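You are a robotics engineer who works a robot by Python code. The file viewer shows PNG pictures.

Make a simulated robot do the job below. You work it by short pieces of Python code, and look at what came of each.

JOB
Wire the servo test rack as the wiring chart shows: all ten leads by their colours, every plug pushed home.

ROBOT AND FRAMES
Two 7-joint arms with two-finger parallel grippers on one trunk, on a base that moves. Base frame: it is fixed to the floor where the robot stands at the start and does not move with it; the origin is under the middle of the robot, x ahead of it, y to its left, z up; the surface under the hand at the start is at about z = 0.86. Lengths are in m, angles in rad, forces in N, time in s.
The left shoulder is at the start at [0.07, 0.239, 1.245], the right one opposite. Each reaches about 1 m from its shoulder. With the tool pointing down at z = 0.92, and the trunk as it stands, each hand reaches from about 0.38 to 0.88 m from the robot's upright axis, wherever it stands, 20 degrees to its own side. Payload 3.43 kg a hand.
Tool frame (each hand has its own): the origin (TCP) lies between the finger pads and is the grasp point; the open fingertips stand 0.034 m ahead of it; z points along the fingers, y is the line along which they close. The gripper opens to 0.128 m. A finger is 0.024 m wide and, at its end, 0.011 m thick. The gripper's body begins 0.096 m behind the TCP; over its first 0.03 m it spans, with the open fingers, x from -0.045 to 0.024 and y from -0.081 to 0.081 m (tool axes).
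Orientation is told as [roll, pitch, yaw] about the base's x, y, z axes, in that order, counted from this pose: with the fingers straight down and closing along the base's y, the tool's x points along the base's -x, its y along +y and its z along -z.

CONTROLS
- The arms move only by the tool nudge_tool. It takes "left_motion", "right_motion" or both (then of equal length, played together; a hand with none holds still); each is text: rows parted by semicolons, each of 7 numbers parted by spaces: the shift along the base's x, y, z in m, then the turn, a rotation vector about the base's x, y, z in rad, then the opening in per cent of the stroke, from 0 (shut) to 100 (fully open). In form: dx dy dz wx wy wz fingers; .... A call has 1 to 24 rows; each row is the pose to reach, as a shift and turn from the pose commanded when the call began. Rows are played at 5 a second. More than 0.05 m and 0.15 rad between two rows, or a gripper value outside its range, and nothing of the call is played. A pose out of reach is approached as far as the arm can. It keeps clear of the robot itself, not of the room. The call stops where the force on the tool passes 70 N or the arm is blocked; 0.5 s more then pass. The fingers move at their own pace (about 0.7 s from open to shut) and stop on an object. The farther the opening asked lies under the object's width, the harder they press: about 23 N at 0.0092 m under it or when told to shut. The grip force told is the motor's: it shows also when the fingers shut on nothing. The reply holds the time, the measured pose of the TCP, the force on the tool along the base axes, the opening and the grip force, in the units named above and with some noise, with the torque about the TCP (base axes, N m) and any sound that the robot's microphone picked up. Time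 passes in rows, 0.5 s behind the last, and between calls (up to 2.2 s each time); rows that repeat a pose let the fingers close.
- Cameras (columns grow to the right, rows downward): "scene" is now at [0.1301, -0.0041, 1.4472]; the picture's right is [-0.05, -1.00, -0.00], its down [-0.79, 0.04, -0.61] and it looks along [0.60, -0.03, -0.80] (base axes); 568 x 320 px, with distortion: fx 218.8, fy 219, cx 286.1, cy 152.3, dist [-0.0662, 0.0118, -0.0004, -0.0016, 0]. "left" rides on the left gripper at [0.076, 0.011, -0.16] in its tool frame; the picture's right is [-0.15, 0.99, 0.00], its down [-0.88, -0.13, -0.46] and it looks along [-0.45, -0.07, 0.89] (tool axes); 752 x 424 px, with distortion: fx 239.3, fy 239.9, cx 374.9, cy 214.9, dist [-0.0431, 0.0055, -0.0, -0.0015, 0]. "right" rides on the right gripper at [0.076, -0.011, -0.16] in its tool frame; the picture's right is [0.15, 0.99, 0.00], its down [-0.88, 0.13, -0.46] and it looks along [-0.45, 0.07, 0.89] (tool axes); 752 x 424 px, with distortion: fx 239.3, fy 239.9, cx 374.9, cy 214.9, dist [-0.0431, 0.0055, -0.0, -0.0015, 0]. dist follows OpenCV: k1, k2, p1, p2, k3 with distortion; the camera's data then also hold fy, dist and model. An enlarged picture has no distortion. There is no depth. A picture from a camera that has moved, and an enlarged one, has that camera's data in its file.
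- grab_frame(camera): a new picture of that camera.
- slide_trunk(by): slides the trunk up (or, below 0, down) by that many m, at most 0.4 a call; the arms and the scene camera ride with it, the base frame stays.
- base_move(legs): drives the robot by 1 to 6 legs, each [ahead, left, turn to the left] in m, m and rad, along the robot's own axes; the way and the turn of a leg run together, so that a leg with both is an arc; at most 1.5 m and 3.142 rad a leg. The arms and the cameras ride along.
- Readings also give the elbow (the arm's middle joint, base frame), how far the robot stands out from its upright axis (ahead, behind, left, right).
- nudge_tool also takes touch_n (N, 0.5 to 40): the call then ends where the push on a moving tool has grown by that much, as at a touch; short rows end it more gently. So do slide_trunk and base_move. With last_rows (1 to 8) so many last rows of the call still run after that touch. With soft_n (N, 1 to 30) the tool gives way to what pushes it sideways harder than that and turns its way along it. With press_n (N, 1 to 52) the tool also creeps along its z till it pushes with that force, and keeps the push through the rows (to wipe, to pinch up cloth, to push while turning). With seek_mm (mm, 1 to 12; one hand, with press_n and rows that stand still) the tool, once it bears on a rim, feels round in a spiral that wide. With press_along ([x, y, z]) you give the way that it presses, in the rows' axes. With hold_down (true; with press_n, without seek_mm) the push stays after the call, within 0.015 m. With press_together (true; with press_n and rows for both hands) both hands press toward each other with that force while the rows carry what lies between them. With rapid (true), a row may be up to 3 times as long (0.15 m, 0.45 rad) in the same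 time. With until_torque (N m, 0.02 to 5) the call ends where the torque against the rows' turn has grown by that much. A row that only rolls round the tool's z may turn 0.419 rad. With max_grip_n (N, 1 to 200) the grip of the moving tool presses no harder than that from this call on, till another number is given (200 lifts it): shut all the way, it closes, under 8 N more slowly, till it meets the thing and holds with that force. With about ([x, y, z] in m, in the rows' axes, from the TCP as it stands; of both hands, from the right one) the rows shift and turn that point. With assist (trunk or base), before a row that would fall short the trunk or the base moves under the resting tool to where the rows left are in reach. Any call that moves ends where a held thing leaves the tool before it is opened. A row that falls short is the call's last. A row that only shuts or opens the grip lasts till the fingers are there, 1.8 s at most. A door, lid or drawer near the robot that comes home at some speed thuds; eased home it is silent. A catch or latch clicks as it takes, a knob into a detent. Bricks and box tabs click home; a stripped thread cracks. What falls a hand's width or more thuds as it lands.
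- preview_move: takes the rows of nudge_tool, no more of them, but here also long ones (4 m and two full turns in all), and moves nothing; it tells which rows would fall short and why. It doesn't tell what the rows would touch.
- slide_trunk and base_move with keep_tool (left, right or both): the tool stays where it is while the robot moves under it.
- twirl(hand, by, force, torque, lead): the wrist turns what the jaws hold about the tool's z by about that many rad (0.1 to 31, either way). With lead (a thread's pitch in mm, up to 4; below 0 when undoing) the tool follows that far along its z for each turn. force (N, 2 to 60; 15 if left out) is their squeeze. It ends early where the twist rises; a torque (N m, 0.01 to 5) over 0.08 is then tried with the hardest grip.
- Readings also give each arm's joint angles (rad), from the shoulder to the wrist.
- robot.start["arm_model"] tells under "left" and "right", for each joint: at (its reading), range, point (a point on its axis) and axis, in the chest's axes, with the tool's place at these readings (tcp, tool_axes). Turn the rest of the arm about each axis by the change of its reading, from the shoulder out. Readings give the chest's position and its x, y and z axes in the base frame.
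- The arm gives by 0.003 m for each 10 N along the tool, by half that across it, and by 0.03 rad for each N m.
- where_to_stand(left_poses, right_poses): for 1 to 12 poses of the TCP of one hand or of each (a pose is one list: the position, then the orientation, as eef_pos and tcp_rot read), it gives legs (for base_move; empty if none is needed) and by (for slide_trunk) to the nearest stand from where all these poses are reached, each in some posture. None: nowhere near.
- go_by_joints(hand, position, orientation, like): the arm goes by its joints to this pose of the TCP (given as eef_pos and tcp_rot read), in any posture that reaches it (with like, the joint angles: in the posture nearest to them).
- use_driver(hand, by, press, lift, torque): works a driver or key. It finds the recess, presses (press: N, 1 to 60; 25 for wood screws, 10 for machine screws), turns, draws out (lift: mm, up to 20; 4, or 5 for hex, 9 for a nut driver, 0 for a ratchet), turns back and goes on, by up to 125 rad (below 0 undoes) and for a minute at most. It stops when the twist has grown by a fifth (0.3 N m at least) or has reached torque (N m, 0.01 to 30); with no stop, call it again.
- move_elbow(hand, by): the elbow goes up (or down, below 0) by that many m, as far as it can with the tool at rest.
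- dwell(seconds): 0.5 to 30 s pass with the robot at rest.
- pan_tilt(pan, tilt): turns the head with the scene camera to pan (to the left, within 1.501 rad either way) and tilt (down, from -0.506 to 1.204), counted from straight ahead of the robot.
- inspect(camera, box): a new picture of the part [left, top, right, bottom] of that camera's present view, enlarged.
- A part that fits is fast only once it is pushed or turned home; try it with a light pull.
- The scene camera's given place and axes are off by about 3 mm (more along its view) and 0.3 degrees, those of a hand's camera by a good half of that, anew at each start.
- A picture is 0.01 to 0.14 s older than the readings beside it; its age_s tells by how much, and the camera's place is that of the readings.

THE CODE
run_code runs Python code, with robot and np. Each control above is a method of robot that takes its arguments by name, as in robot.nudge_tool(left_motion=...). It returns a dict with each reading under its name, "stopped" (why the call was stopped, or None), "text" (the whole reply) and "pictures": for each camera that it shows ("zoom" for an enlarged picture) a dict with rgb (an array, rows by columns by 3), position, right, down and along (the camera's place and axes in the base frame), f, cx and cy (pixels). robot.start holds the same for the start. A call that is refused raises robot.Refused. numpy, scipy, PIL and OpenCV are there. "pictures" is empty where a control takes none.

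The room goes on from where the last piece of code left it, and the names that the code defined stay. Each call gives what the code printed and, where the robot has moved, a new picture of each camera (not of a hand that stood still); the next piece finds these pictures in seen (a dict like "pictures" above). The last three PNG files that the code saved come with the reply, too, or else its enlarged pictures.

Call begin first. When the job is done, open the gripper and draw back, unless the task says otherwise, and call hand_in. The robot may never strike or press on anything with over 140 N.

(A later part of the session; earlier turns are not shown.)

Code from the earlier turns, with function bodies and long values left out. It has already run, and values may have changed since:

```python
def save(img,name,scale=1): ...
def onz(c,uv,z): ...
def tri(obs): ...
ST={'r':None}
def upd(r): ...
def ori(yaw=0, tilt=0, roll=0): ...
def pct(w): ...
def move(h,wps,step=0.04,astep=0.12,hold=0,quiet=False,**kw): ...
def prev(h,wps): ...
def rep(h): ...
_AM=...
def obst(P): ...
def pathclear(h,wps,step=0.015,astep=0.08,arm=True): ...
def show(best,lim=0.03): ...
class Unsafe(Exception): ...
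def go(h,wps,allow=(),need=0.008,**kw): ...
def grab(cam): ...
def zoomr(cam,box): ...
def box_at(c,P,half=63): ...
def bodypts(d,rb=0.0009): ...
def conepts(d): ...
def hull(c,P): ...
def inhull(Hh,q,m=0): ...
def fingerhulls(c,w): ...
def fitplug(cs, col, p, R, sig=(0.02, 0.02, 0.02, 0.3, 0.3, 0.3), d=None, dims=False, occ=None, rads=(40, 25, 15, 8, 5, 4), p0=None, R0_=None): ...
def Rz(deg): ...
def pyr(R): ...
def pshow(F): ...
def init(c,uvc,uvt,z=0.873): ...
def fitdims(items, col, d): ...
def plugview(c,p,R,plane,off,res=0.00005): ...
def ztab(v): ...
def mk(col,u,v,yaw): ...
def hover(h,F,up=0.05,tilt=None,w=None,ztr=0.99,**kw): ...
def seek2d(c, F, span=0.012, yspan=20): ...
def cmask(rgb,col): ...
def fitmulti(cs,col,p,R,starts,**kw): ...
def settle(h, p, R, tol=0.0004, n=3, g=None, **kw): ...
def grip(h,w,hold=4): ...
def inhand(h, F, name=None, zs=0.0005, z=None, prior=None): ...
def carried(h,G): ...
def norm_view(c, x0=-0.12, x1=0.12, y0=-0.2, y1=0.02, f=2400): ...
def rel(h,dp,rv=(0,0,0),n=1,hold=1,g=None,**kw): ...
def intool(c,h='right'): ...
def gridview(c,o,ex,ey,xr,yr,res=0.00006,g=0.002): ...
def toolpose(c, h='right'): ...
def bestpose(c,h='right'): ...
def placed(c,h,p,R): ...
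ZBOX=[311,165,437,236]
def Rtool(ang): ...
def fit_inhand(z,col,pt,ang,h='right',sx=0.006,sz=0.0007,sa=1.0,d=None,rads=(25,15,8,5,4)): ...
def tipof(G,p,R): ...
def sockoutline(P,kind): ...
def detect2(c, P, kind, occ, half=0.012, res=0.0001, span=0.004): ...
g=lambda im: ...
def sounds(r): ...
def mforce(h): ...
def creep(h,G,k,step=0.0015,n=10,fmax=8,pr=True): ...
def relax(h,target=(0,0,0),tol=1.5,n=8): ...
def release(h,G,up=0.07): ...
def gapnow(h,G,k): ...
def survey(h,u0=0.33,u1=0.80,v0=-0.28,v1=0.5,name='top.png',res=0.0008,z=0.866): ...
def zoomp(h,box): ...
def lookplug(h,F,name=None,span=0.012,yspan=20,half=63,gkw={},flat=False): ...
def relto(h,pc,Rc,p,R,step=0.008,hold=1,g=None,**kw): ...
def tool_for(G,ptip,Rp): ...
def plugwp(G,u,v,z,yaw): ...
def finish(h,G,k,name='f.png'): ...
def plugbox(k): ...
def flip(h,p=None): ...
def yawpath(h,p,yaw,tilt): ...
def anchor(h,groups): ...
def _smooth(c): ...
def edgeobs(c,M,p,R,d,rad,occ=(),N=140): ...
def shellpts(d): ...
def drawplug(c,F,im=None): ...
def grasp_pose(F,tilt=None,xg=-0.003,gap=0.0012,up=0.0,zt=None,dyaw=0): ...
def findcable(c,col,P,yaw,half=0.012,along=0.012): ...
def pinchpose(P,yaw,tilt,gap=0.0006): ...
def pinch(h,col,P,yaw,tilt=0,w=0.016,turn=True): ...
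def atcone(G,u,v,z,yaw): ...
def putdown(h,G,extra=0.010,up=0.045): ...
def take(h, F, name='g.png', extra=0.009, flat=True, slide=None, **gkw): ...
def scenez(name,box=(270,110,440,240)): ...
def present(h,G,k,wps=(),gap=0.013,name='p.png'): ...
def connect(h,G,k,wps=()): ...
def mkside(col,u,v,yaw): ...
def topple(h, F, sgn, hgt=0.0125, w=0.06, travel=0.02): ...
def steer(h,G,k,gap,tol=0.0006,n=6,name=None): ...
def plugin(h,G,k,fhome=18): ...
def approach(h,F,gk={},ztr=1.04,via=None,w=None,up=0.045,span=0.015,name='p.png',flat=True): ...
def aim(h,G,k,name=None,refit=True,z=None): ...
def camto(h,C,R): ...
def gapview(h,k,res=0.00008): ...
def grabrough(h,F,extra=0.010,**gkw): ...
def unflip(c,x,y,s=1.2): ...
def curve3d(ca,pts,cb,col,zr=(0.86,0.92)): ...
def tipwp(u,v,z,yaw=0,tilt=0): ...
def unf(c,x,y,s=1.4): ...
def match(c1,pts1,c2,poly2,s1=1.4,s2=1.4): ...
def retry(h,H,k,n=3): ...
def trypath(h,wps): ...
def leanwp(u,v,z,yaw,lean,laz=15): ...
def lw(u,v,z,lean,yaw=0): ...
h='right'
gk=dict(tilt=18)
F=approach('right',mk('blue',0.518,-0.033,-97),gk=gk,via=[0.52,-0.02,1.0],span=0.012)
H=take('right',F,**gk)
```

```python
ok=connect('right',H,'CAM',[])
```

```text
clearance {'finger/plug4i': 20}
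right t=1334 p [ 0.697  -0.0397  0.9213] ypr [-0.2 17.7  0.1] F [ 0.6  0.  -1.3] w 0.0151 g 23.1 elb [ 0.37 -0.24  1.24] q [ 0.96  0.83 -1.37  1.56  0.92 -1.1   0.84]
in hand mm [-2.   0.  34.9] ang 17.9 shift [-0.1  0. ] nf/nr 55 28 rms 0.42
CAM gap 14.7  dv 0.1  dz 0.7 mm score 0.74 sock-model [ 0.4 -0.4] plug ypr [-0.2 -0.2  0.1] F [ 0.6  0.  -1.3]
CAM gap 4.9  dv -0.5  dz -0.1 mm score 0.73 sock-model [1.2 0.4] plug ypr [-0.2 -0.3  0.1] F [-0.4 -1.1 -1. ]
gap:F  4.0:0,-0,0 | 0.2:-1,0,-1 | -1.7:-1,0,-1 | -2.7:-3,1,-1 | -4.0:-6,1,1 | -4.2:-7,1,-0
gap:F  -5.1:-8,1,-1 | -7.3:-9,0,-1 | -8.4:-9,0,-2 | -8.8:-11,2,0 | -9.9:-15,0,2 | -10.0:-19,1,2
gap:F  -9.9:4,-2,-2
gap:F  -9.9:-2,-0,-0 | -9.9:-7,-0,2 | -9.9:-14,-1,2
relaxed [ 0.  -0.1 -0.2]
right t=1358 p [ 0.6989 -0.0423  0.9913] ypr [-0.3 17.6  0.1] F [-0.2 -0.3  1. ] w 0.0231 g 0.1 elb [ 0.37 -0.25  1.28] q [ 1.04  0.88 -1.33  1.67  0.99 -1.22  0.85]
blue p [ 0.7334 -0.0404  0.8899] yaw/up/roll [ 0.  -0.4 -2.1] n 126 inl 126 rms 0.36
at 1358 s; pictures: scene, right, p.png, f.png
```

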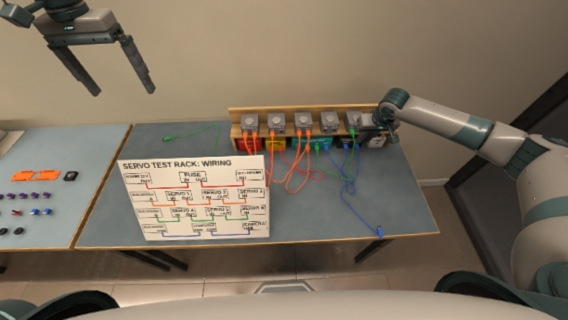

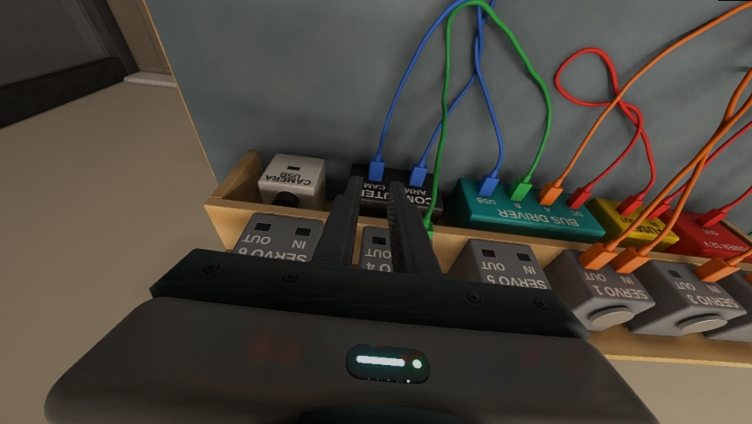

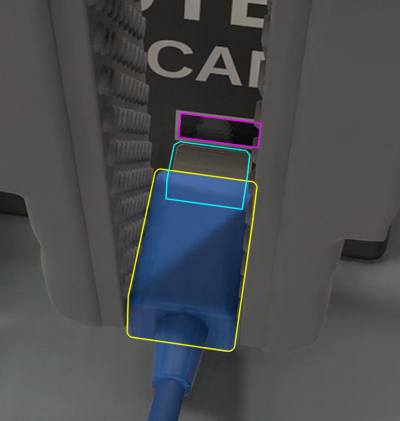

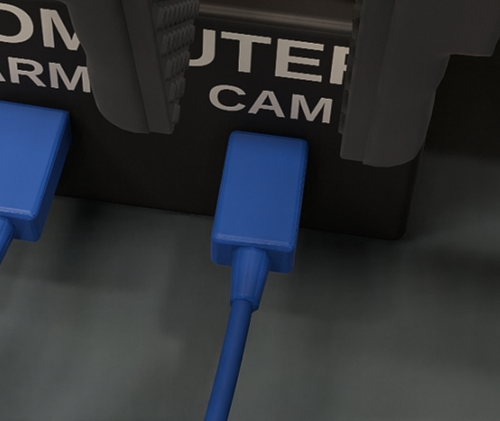

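```python
s=grab('scene'); P=onz(s,[379.5,230.5],0.866); print(P)
go(h,[([0.62,-0.07,1.03],ori(0,15))],hold=0,allow=('plug',))
F=approach('right',mk('blue',P[0]-0.005,P[1],-25),gk=gk,via=[0.42,-0.04,1.0],span=0.015)
```

```text
[ 0.3832259  -0.04438602  0.866     ]
clearance {}
right t=1359 p [ 0.6227 -0.0673  1.0266] ypr [ 0.3 15.4 -0. ] F [ 0.1 -0.1 -0.1] w 0.0231 g 0.0 elb [ 0.31 -0.3   1.3 ] q [ 1.02  1.05 -1.3   1.93  1.03 -1.29  0.9 ]
clearance {}
right t=1362 p [ 0.3668 -0.0395  0.945 ] ypr [-25.   17.5   0.2] F [-0.2  0.3 -0.7] w 0.028 g 0.1 elb [ 0.22 -0.33  1.25] q [ 0.59  1.17 -1.48  2.48  0.39 -1.48  1.87]
blue p [ 0.372  -0.0474  0.8662] yaw/up/roll [-4.5 -0.  -0.1] n 116 inl 106 rms 0.54
at 1362 s; pictures: scene, right, p.png
```

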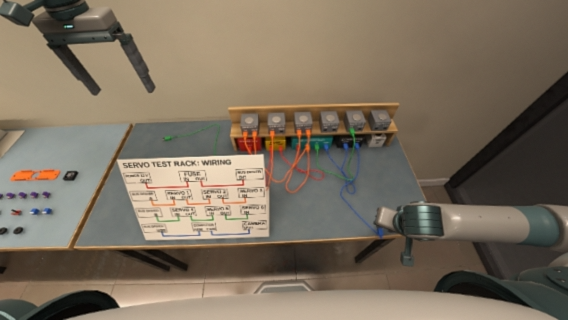

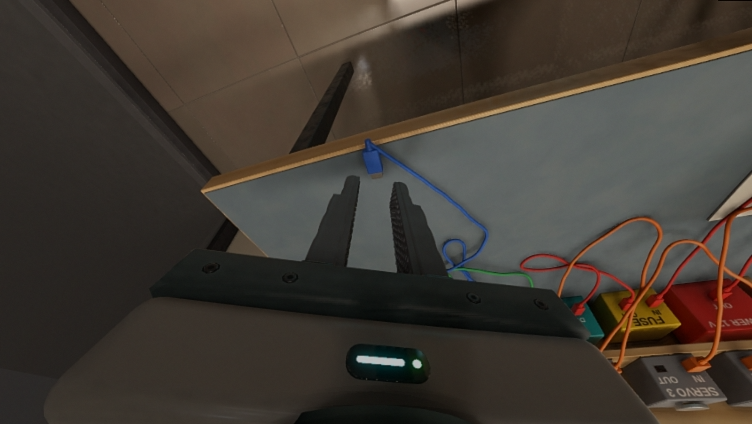

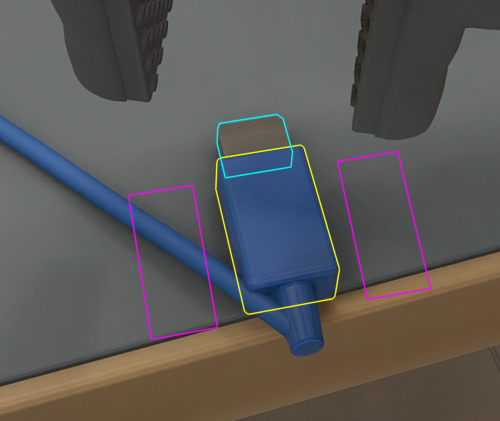

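```python
p,R=grasp_pose(F,tilt=3,xg=0.002,gap=0.0042,up=0.03)
go(h,[(p,R)],step=0.015,hold=1,allow=('table',))
F=lookplug(h,F,None,flat=True,span=0,gkw=dict(tilt=3))
H1=grabrough(h,F,extra=0.007,tilt=3,gap=0.0040,xg=0.002)
z=zoomr(h,ZBOX); save(z['rgb'][::-1,::-1][:,176:576],'g.png')
if abs(ST['r']['right_gripper_width']-0.0152)<0.001:
    go(h,[plugwp(H1,0.385,-0.06,0.885,-15),plugwp(H1,0.44,-0.12,0.89,-50),plugwp(H1,0.52,-0.16,0.878,-55)],step=0.012,astep=0.1,hold=1,allow=('table','plug'))
    c=grab(h); save(c['rgb'][::-1,::-1],'a.png',1.3)
```

```text
clearance {}
right t=1363 p [ 0.3695 -0.046   0.9319] ypr [-4.2  3.   0.1] F [ 0.6 -0.2  0.9] w 0.028 g 0.1 elb [ 0.23 -0.34  1.29] q [ 0.75  1.22 -1.52  2.35  0.78 -1.26  1.34]
blue p [ 0.3724 -0.0468  0.8662] yaw/up/roll [-4.4 -0.  -0.2] n 112 inl 108 rms 0.51
right t=1367 p [ 0.3728 -0.0466  0.9021] ypr [-4.3  3.  -0.3] F [0.3 0.2 0.3] w 0.0151 g 23.2 elb [ 0.23 -0.33  1.27] q [ 0.71  1.18 -1.54  2.28  0.74 -1.23  1.33]
clearance {'finger/table': 13}
right t=1371 p [ 0.5194 -0.1633  0.9114] ypr [-55.1   3.3   0.3] F [-0.3 -0.   0.2] w 0.0151 g 21.9 elb [ 0.25 -0.33  1.28] q [ 0.8   1.17 -1.32  1.81  1.09 -1.19  1.69]
at 1371 s; pictures: scene, right, g.png, a.png
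```

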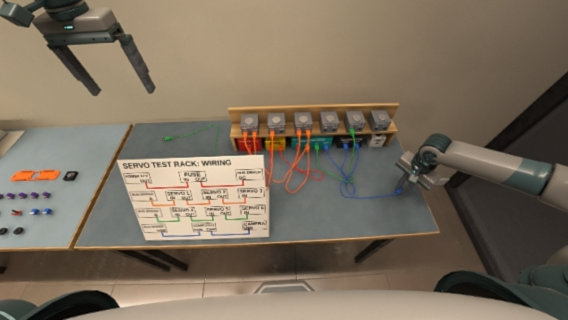

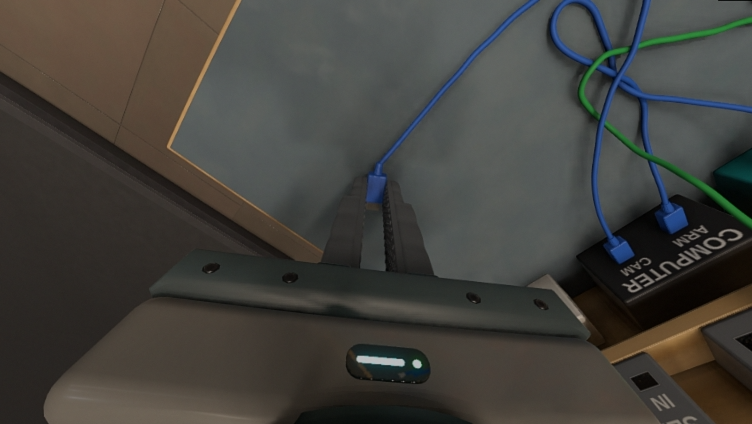

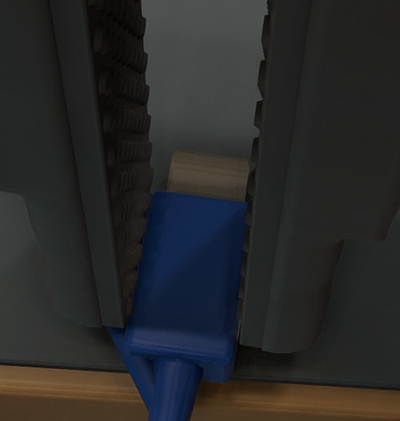

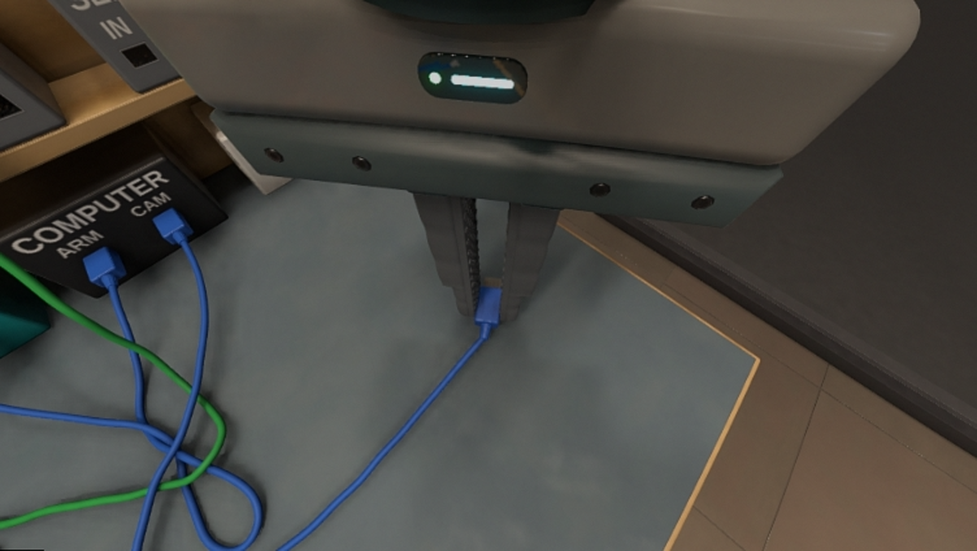

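```python
F1=putdown(h,H1,up=0.03)
gk=dict(tilt=18)
p,R=grasp_pose(F1,up=0.045,**gk); go(h,[(p,R,pct(0.028))],hold=1,allow=('table',),step=0.02)
F=lookplug(h,F1,'p.png',flat=True,span=0.015,gkw=gk)
```

```text
clearance {}
right t=1377 p [ 0.5102 -0.1489  0.9428] ypr [-54.9  18.2  -0.3] F [-0.5 -0.1  0.7] w 0.0281 g 0.0 elb [ 0.25 -0.33  1.29] q [ 0.82  1.16 -1.38  2.04  0.76 -1.38  1.98]
blue p [ 0.5193 -0.162   0.8668] yaw/up/roll [-55.1  -0.1  -0.2] n 126 inl 122 rms 0.40
at 1377 s; pictures: scene, right, p.png
```

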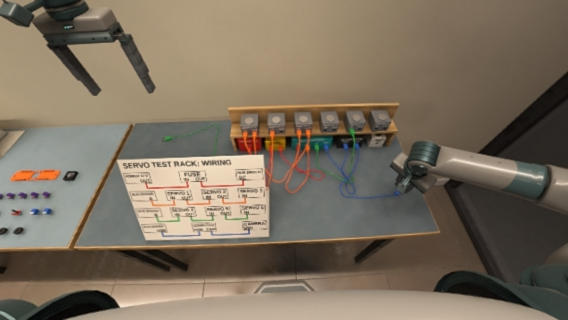

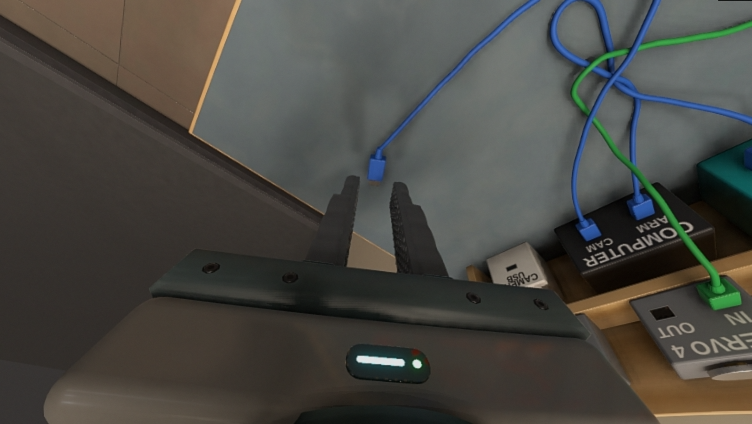

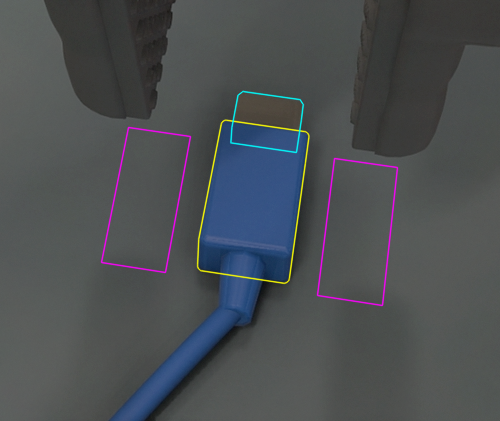

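```python
H=take('right',F,**gk); print(H['ok'])
if H['ok']:
    ok=connect('right',H,'CU',[(0.53,-0.17,0.895,-50),(0.60,-0.17,0.92,-25),(0.66,-0.145,0.91,-5)])
```

```text
clearance {'finger/table': 3}
blue p [ 0.5206 -0.1619  0.8668] yaw/up/roll [-55.1  -0.1  -0.1] n 126 inl 113 rms 0.49
F at table [ 0.7 -0.6  0.9] width 0.0148 grip 23.0 tip off aim mm [-0.1  1.5  1.3]
in hand mm [-3.7  0.  37.3] ang 18.3 shift [ 0.3 -0.1] nf/nr 55 28 rms 0.57
True
clearance {'finger/table': 14}
right t=1385 p [ 0.6947 -0.1335  0.9254] ypr [-0.1 18.1  0. ] F [ 0.3 -0.1  0.3] w 0.0148 g 23.1 elb [ 0.34 -0.28  1.28] q [ 1.01  0.96 -1.45  1.49  1.06 -0.95  0.68]
in hand mm [-3.8  0.  37.4] ang 18.4 shift [ 0.1 -0. ] nf/nr 55 29 rms 0.58
CU gap 14.9  dv -1.6  dz 0.2 mm score 0.65 sock-model [0.4 0.9] plug ypr [-0.1 -0.  -0. ] F [ 0.3 -0.1  0.3]
CU gap 4.4  dv 1.4  dz 0.5 mm score 0.92 sock-model [ 0.1 -0.2] plug ypr [-0.2 -0.2  0. ] F [-0.7 -0.4  0.3]
CU gap 5.0  dv -0.1  dz -0.9 mm score 0.44 sock-model [0.8 0.2] plug ypr [-0.1  0.1 -0.1] F [ 0.2 -0.5  0.6]
gap:F  2.1:-1,0,-0 | 0.5:-1,-0,-0 | -1.8:-1,-1,-2 | -2.5:-3,1,0 | -3.2:-6,2,1 | -5.3:-7,1,1
gap:F  -5.8:-11,2,1 | -9.4:-9,1,0 | -9.4:-11,0,0 | -9.5:-13,-0,0 | -9.8:-18,2,3
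gap:F  -10.0:1,-1,1 | -10.0:1,-2,-0 | -9.9:4,-3,-1
gap:F  -10.0:-1,-2,1 | -10.0:-8,-0,2 | -10.0:-13,-0,5
relaxed [-0.2 -0.8  0.3]
right t=1411 p [ 0.6977 -0.1358  0.9942] ypr [-0.1 18.2  0.1] F [-0.2  0.   0. ] w 0.0231 g 0.1 elb [ 0.33 -0.29  1.31] q [ 1.1   1.02 -1.42  1.6   1.11 -1.07  0.68]
blue p [ 0.7347 -0.1353  0.8906] yaw/up/roll [ 0.2 -1.6 -0.5] n 126 inl 126 rms 0.32
at 1411 s; pictures: scene, right, g.png, p.png, f.png
```

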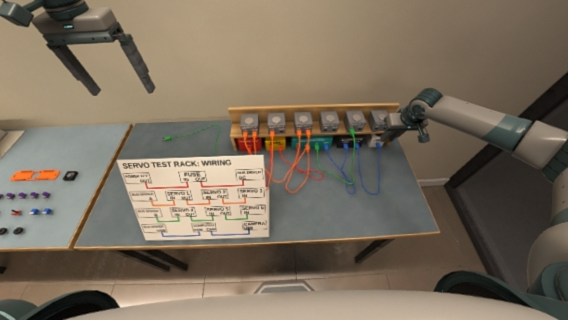

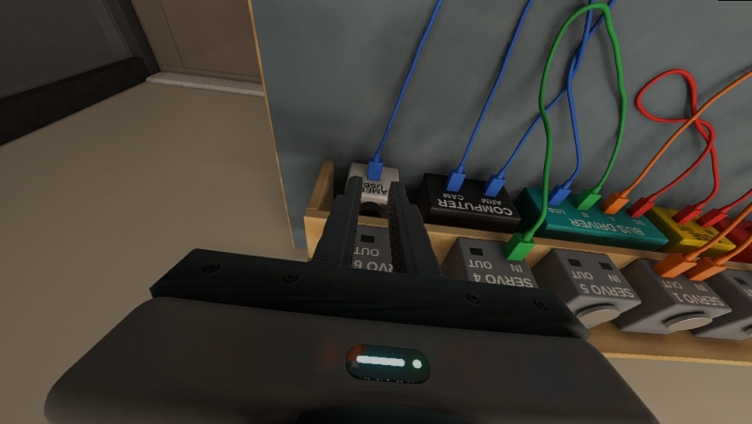

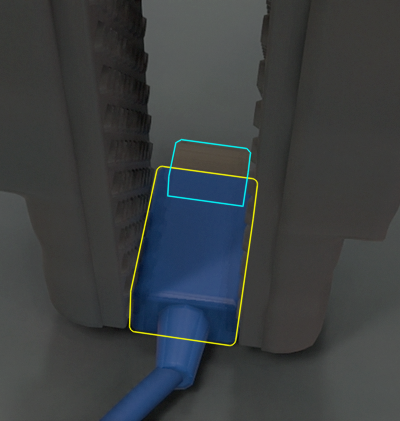

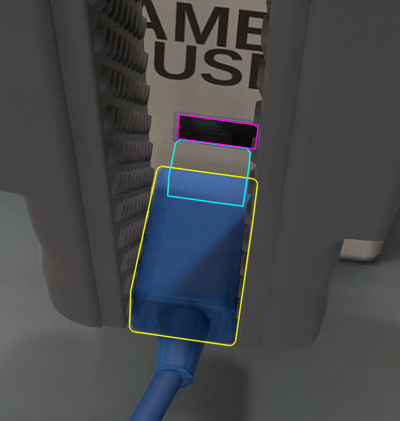

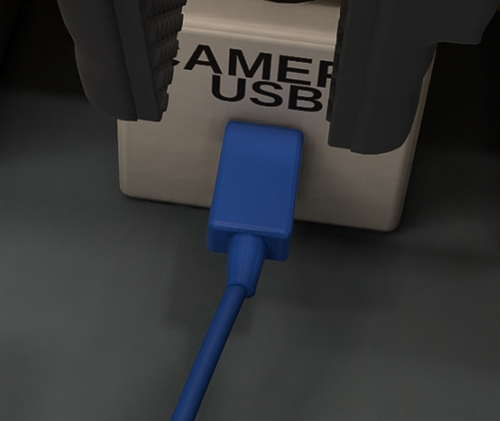

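```python
go('right',[([0.64,-0.17,1.06],ori(0,10)),([0.50,-0.28,1.2],ori(0,0)),([0.42,-0.33,1.22],ori(0,0))],hold=0,allow=('plug',))
h='left'
go(h,[tipwp(0.76,0.62,1.10,0,5)],hold=1)
_=survey('left',0.62,0.97,0.45,0.88,name='top.png',res=0.0005)
for u_,t_ in ((0.87,25),(0.87,30),(0.85,22)):
    p,R=pinchpose([u_,0.575],0,t_); w_=[(p+[-0.02,0.02,0.12],R,pct(0.018)),(p,R)]; print(u_,t_); trypath(h,w_); _=prev(h,w_)
```

```text
clearance {}
right t=1414 p [ 0.4213 -0.3293  1.2166] ypr [ 0.1 -0.  -0.1] F [0.1 0.7 0.1] w 0.0231 g 0.2 elb [ 0.08 -0.38  1.44] q [ 1.29  1.7  -1.23  1.92  1.62 -1.62  0.24]
clearance {}
left t=1417 p [0.7589 0.621  1.1354] ypr [-0.2  5.  -0.1] F [-0.6  0.7  0.5] w 0.1279 g 0.1 elb [0.44 0.79 1.43] q [ 1.63  0.7  -1.79  1.34  1.6  -1.32  0.62]
0.87 25
clearance {'finger/table': -1, 'body/rack': 20}
margin 0.73 err 0.0000
every row is in reach
0.87 30
clearance {'finger/table': -1, 'body/rack': 20, 'forearm/chart': 37}
margin 0.72 err 0.0000
every row is in reach
0.85 22
clearance {'finger/table': -1, 'body/rack': 20}
margin 0.72 err 0.0000
every row is in reach
at 1417 s; pictures: scene, right, left, top.png
```

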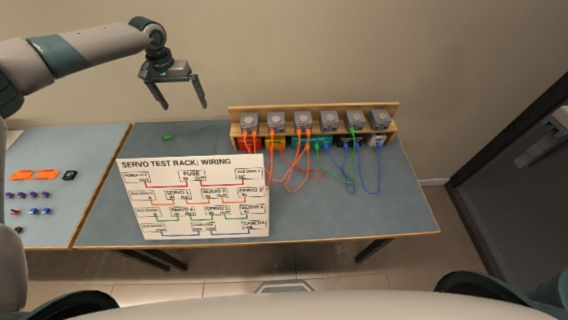

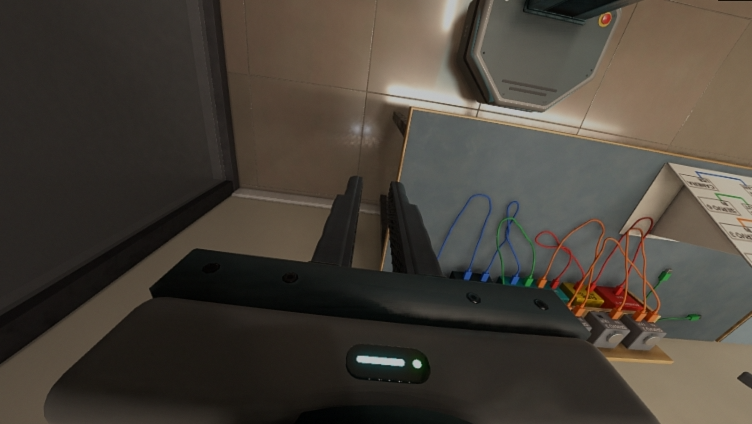

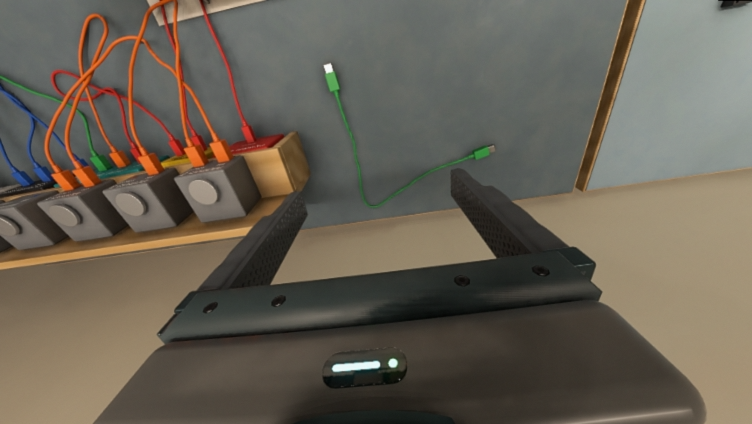

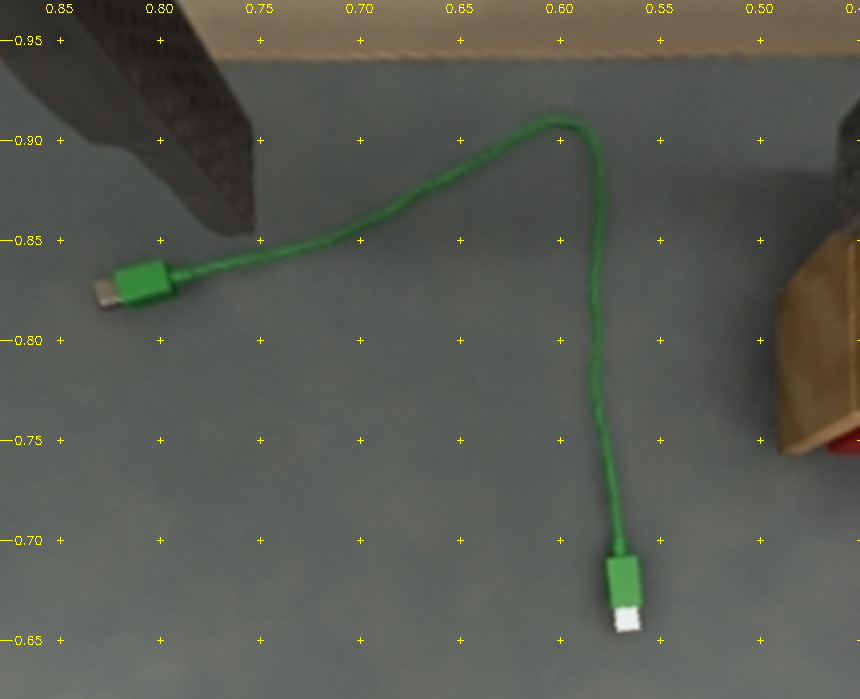

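```python
for t_ in (16,20,25):
    p,R=pinchpose([0.88,0.581],0,t_); w_=[(p+[-0.03,0.015,0.12],R,pct(0.018)),(p+[0,0,0.035],R),(p+[0,0,-0.002],R)]; r=prev(h,w_)
    if 'every row' in r['text']: break
print(t_)
go(h,w_[:2],hold=1,step=0.02,allow=('table',))
pinch(h,'green',[0.88,0.581],0,tilt=t_,w=0.016,turn=False)
```

```text
left hand would fall short: row 3 (row 3: the arm is stretched; short by 0.02 m and 0.0 rad; the last pose is in reach with the trunk moved by -0.05 m; with assist the robot looks for a place from which the rows are in reach)
every row is in reach
20
clearance {}
left t=1420 p [0.8749 0.5775 0.9275] ypr [ 0.1 19.8  0.4] F [ 0.3 -0.6  0.2] w 0.0179 g 0.1 elb [0.49 0.66 1.28] q [ 1.25  0.35 -1.73  0.69  1.42 -0.85  0.44]
cable off -2.1 mm, turn 3.2, rows 121/121, width 4.1
STOPPED stopped in row 8 (left hand): the force on the tool changed by as much as was asked; the commanded pose now lies on the row's line, as far along as the tool got
F [-0.9 -0.1  1.8] tip above table 1.3
left t=1426 p [0.8774 0.5777 0.8987] ypr [ 0.2 20.1 -0. ] F [0.3 0.1 0.6] w 0.0029 g 23.1 elb [0.48 0.63 1.26] q [ 1.2   0.28 -1.68  0.52  1.45 -0.81  0.32]
at 1426 s; pictures: scene, left, 1611_zoom.png
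```

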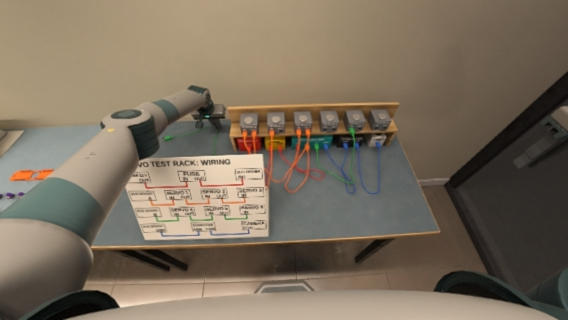

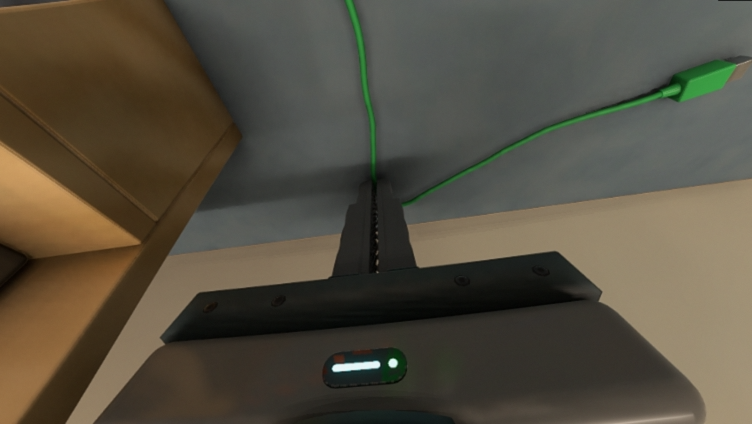

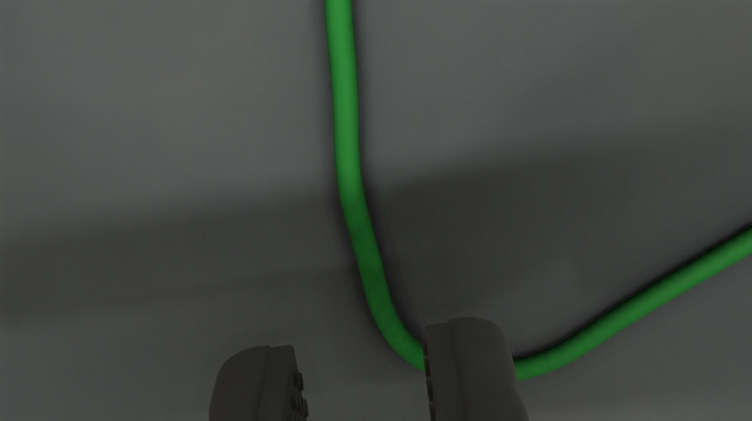

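```python
go(h,[tipwp(0.875,0.59,0.90,0,20),tipwp(0.83,0.63,1.0,0,15),tipwp(0.79,0.66,1.10,0,10),tipwp(0.77,0.66,1.20,0,5)],step=0.012,hold=5,allow=('table',))
scenez('s.png',(110,40,270,170))
z=zoomr(h,[330,150,420,220]); save(z['rgb'][::-1,::-1],'a.png')
```

```text
clearance {'finger/table': 13}
left t=1435 p [0.7661 0.6608 1.2343] ypr [-0.1  4.9  0. ] F [-0.3 -0.2  0.1] w 0.0023 g 22.6 elb [0.43 0.8  1.46] q [ 1.71  0.74 -1.66  1.26  1.62 -1.52  0.51]
at 1436 s; pictures: scene, left, s.png, a.png
```

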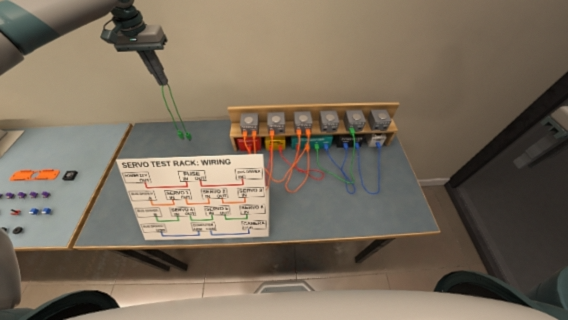

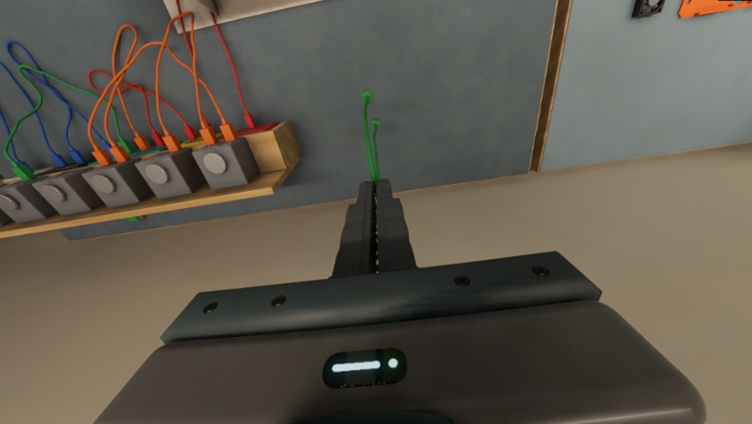

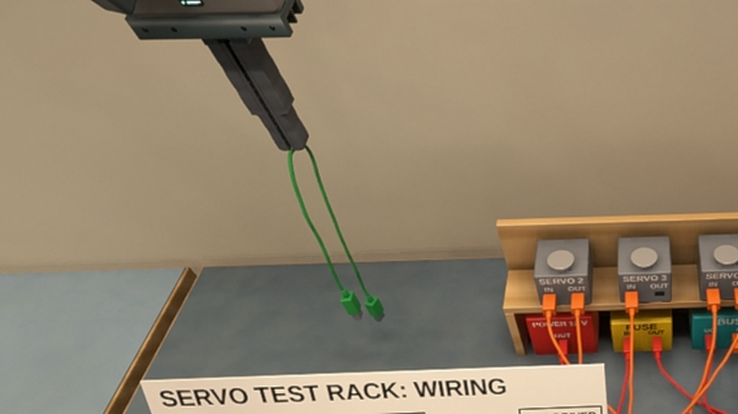

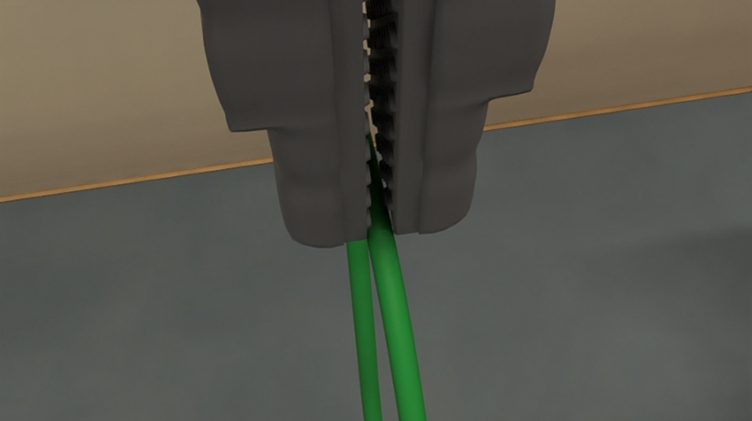

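```python
for i in range(3):
    r=upd(robot.dwell(seconds=3)); print(r['left_gripper_width'],r['left_grasp_force'])
z=zoomr(h,[330,150,420,220]); save(z['rgb'][::-1,::-1],'a.png')
s=grab('scene'); c=grab(h)
print(tri([(s,(183,135.5)),(c,(366,98))]),tri([(s,(189,136)),(c,(376,124))]))
```

```text
0.0023 23.1
0.0023 23.2
0.0023 23.2
(array([0.71506473, 0.6572935 , 1.0095698 ]), [0.5060628596163159, 1.322064762474803]) (array([0.7639448 , 0.66580624, 0.95214717]), [0.37827678213645827, 0.8870213234270032])
at 1445 s; pictures: scene, a.png
```

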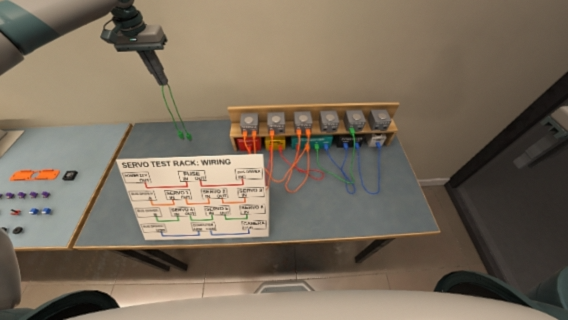

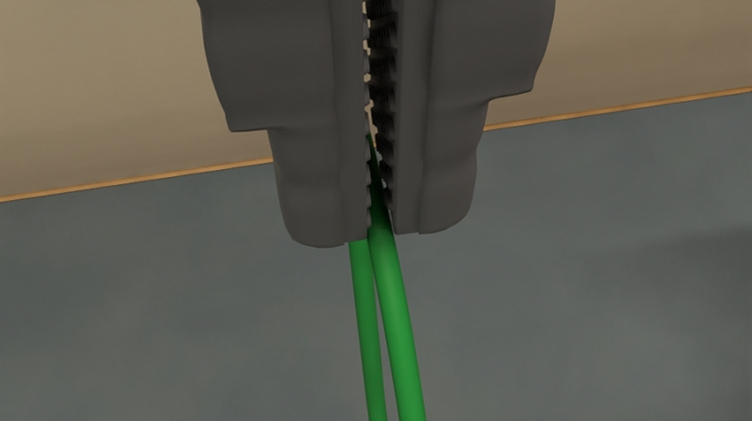

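```python
wps=[tipwp(0.76,0.64,1.32,0,3),tipwp(0.67,0.53,1.33,0,0),lw(0.66,0.25,1.33,10),lw(0.49,0.0,1.31,30),lw(0.47,-0.085,1.17,36)]
trypath(h,wps); r=prev(h,wps)
if 'every row' in r['text']:
    go(h,wps,step=0.014,astep=0.05,hold=6)
    scenez('s.png',(300,100,460,240))
```

```text
clearance {}
margin 0.18 err 0.0002
every row is in reach
clearance {}
left t=1462 p [ 0.4723 -0.0659  1.1975] ypr [  0.1   0.2 -36.1] F [ 0.3 -0.6 -0.2] w 0.0023 g 23.0 elb [0.51 0.41 1.42] q [ 1.6  -0.22 -1.67  1.59  1.42 -0.86  1.87]
at 1463 s; pictures: scene, left, s.png
```

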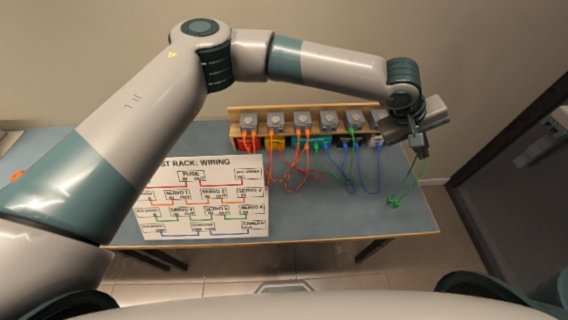

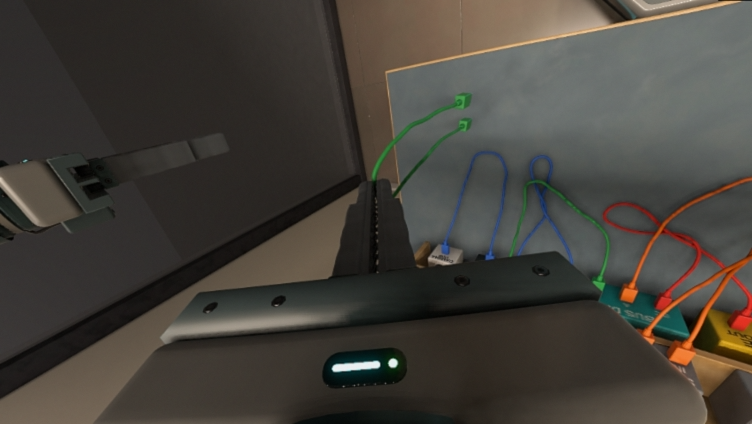

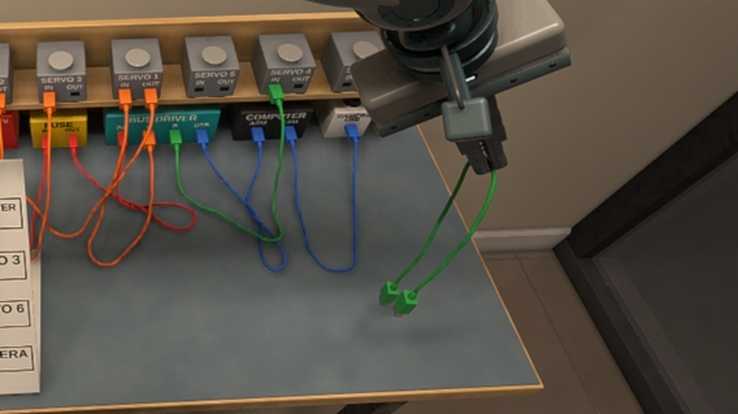

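```python
lay=[lw(0.465,-0.09,1.145,36),lw(0.465,-0.03,1.095,30),lw(0.46,0.035,1.04,22),lw(0.455,0.10,0.98,13),lw(0.45,0.15,0.92,5),lw(0.45,0.18,0.872,0)]
go(h,lay[:4],step=0.012,astep=0.06,hold=1)
scenez('a.png',(290,130,440,240))
go(h,lay[4:],step=0.012,astep=0.06,hold=1,allow=('table',),need=0.02)
scenez('s.png',(290,130,440,240))
```

```text
clearance {}
left t=1469 p [0.4538 0.1094 1.0142] ypr [  0.3  -0.1 -13.1] F [ 0.4 -0.7 -0.6] w 0.0023 g 22.8 elb [0.52 0.47 1.38] q [ 1.52 -0.09 -1.98  1.78  1.33 -0.97  1.95]
clearance {'finger/table': 12}
left t=1472 p [0.4485 0.1808 0.9069] ypr [-0.1  0.2  0.1] F [-0.2 -0.2  0.2] w 0.0023 g 23.0 elb [0.51 0.46 1.33] q [ 1.4  -0.11 -2.17  1.69  1.29 -1.03  1.92]
at 1472 s; pictures: scene, left, a.png, s.png
```

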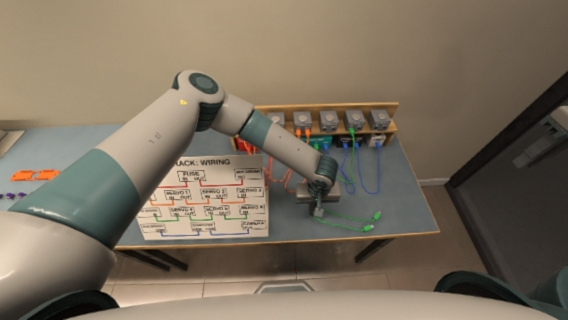

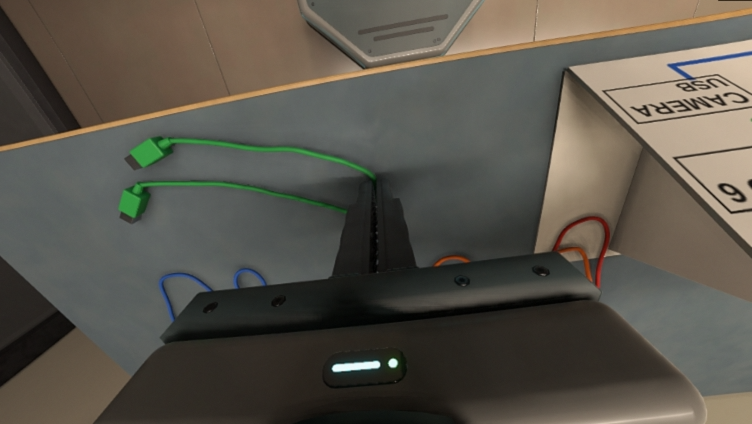

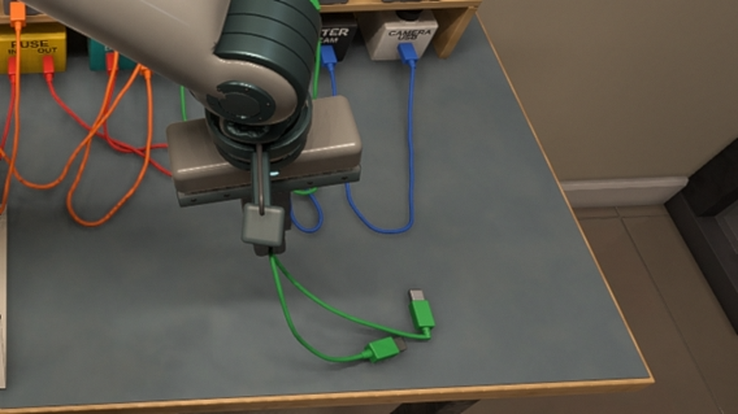

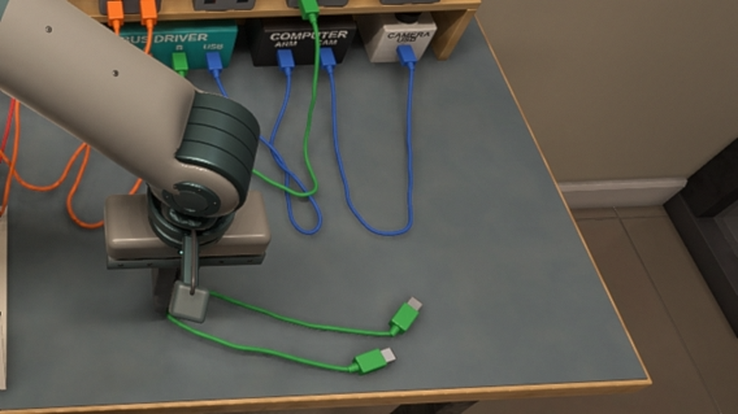

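```python
go(h,[lw(0.475,0.205,0.868,0)],step=0.008,hold=1,allow=('table',),need=0.02)
rel(h,[0,0,-0.005],n=3,hold=1,touch_n=2.5)
move(h,[(None,None,pct(0.016))],hold=4,quiet=True); rel(h,[-0.005,-0.005,0.05],n=4,hold=0)
go(h,[tipwp(0.43,0.18,1.05,0,0),tipwp(0.45,0.22,1.22,0,0),tipwp(0.52,0.50,1.32,0,0),tipwp(0.52,0.68,1.33,0,0)+(100,)],hold=0)
h='right'
go(h,[tipwp(0.50,-0.10,1.08,0,0)+(100,),tipwp(0.52,0.02,1.02,0,0)],hold=1)
_=survey('right',0.35,0.70,-0.22,0.28,name='top.png',res=0.0005)
```

```text
clearance {'finger/table': 8}
left t=1473 p [0.4765 0.2024 0.9016] ypr [-0.2 -0.3  0.1] F [-0.1 -0.3  0.2] w 0.0023 g 23.3 elb [0.51 0.48 1.33] q [ 1.4  -0.05 -2.17  1.66  1.32 -1.01  1.82]
STOPPED stopped in row 4 (left hand): the force on the tool changed by as much as was asked; the commanded pose now lies on the row's line, as far along as the tool got
clearance {}
left t=1483 p [0.5174 0.6801 1.3662] ypr [ 0.1 -0.3 -0.3] F [ 0.1 -0.7 -0.7] w 0.1275 g 0.1 elb [0.28 0.91 1.51] q [ 2.08  1.13 -1.68  1.97  1.92 -1.8   0.86]
clearance {}
right t=1486 p [0.5181 0.0176 1.0553] ypr [-0.2  0.1 -0.1] F [ 0.7  0.4 -0.3] w 0.1278 g 0.1 elb [ 0.35 -0.28  1.3 ] q [ 1.11  0.96 -1.35  2.14  1.26 -1.57  1.16]
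at 1486 s; pictures: scene, right, left, top.png
```

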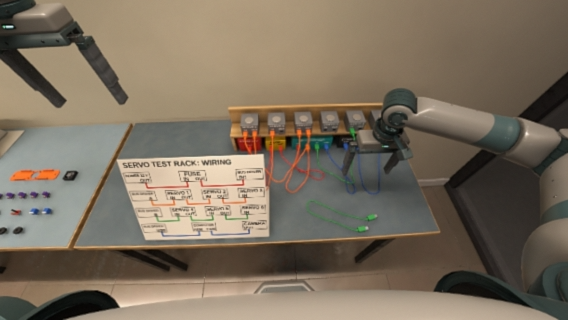

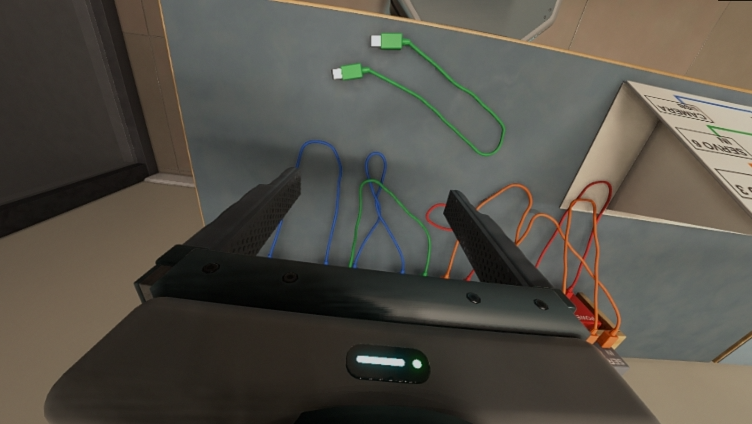

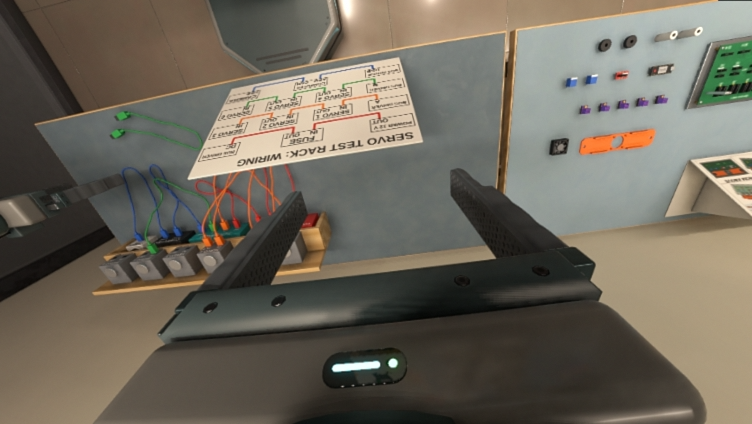

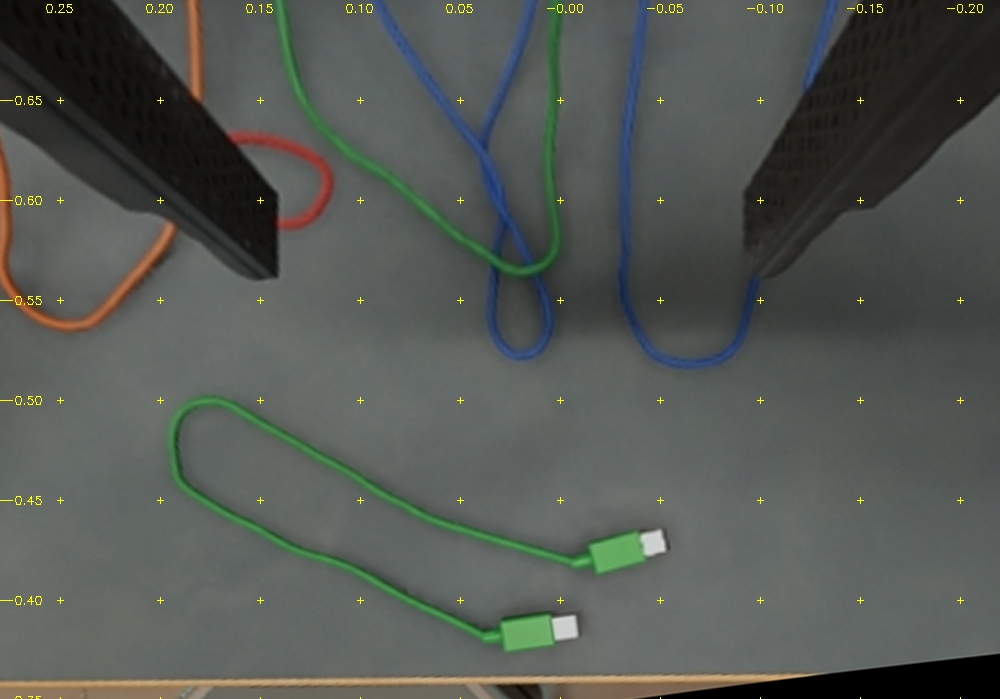

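```python
gk=dict(tilt=14)
F=approach('right',mk('green',0.384,0.016,-84),gk=gk,via=[0.42,0.02,1.0],span=0.012)
```

```text
clearance {}
right t=1490 p [0.3834 0.0286 0.9438] ypr [-83.8  14.4  -0.1] F [-1.4  0.7 -0.7] w 0.0275 g 0.1 elb [ 0.31 -0.25  1.18] q [ 0.71  0.85 -1.41  2.35  0.77 -1.84  2.91]
green p [0.3843 0.0166 0.8675] yaw/up/roll [-82.  -0.   0.] n 127 inl 127 rms 0.39
at 1490 s; pictures: scene, right, p.png
```

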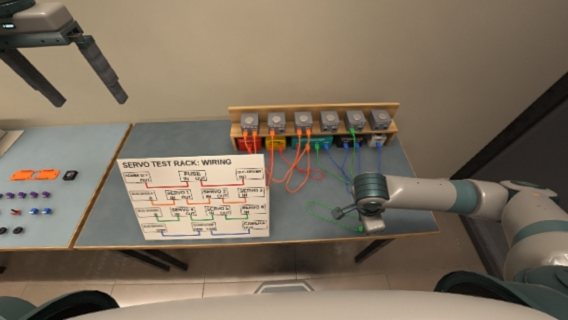

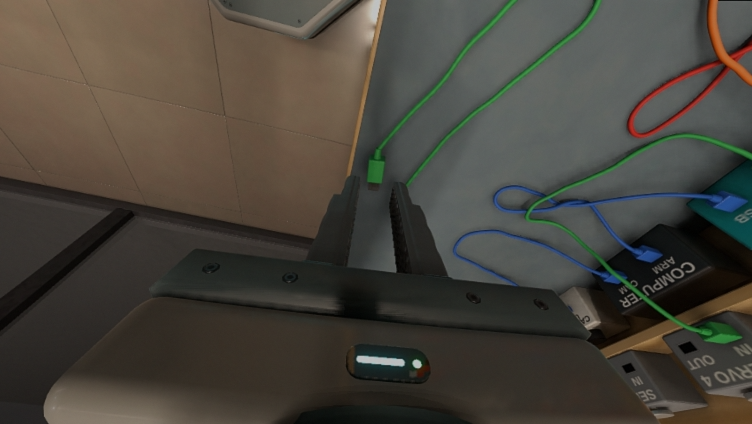

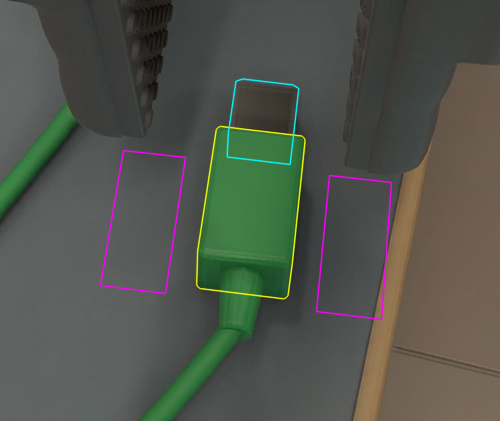

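```python
H=take('right',F,**gk); print(H['ok'])
if H['ok']:
    go(h,[plugwp(H,0.395,0.02,0.905,-75),plugwp(H,0.46,0.03,0.97,-55),plugwp(H,0.55,0.07,1.02,-25),plugwp(H,0.64,0.10,1.015,-5)],step=0.015,astep=0.1,hold=1,allow=('table','plug'))
    scenez('s.png',(280,130,430,240))
```

```text
clearance {'finger/table': 2}
green p [0.3835 0.0163 0.8675] yaw/up/roll [-82.4  -0.   -0.4] n 127 inl 126 rms 0.45
F at table [-0.   0.6 -0.4] width 0.0149 grip 22.7 tip off aim mm [ 2.1  0.5 -0.6]
in hand mm [-3.2  0.  32.5] ang 13.9 shift [-0.7 -0.1] nf/nr 52 27 rms 0.27
True
clearance {'finger/table': 15}
right t=1500 p [0.6289 0.1008 1.0456] ypr [-4.9 13.8  0. ] F [ 0.4  0.3 -0.9] w 0.0149 g 23.0 elb [ 0.43 -0.2   1.29] q [ 1.19  0.72 -1.45  1.95  1.02 -1.49  1.33]
at 1500 s; pictures: scene, right, g.png, s.png
```

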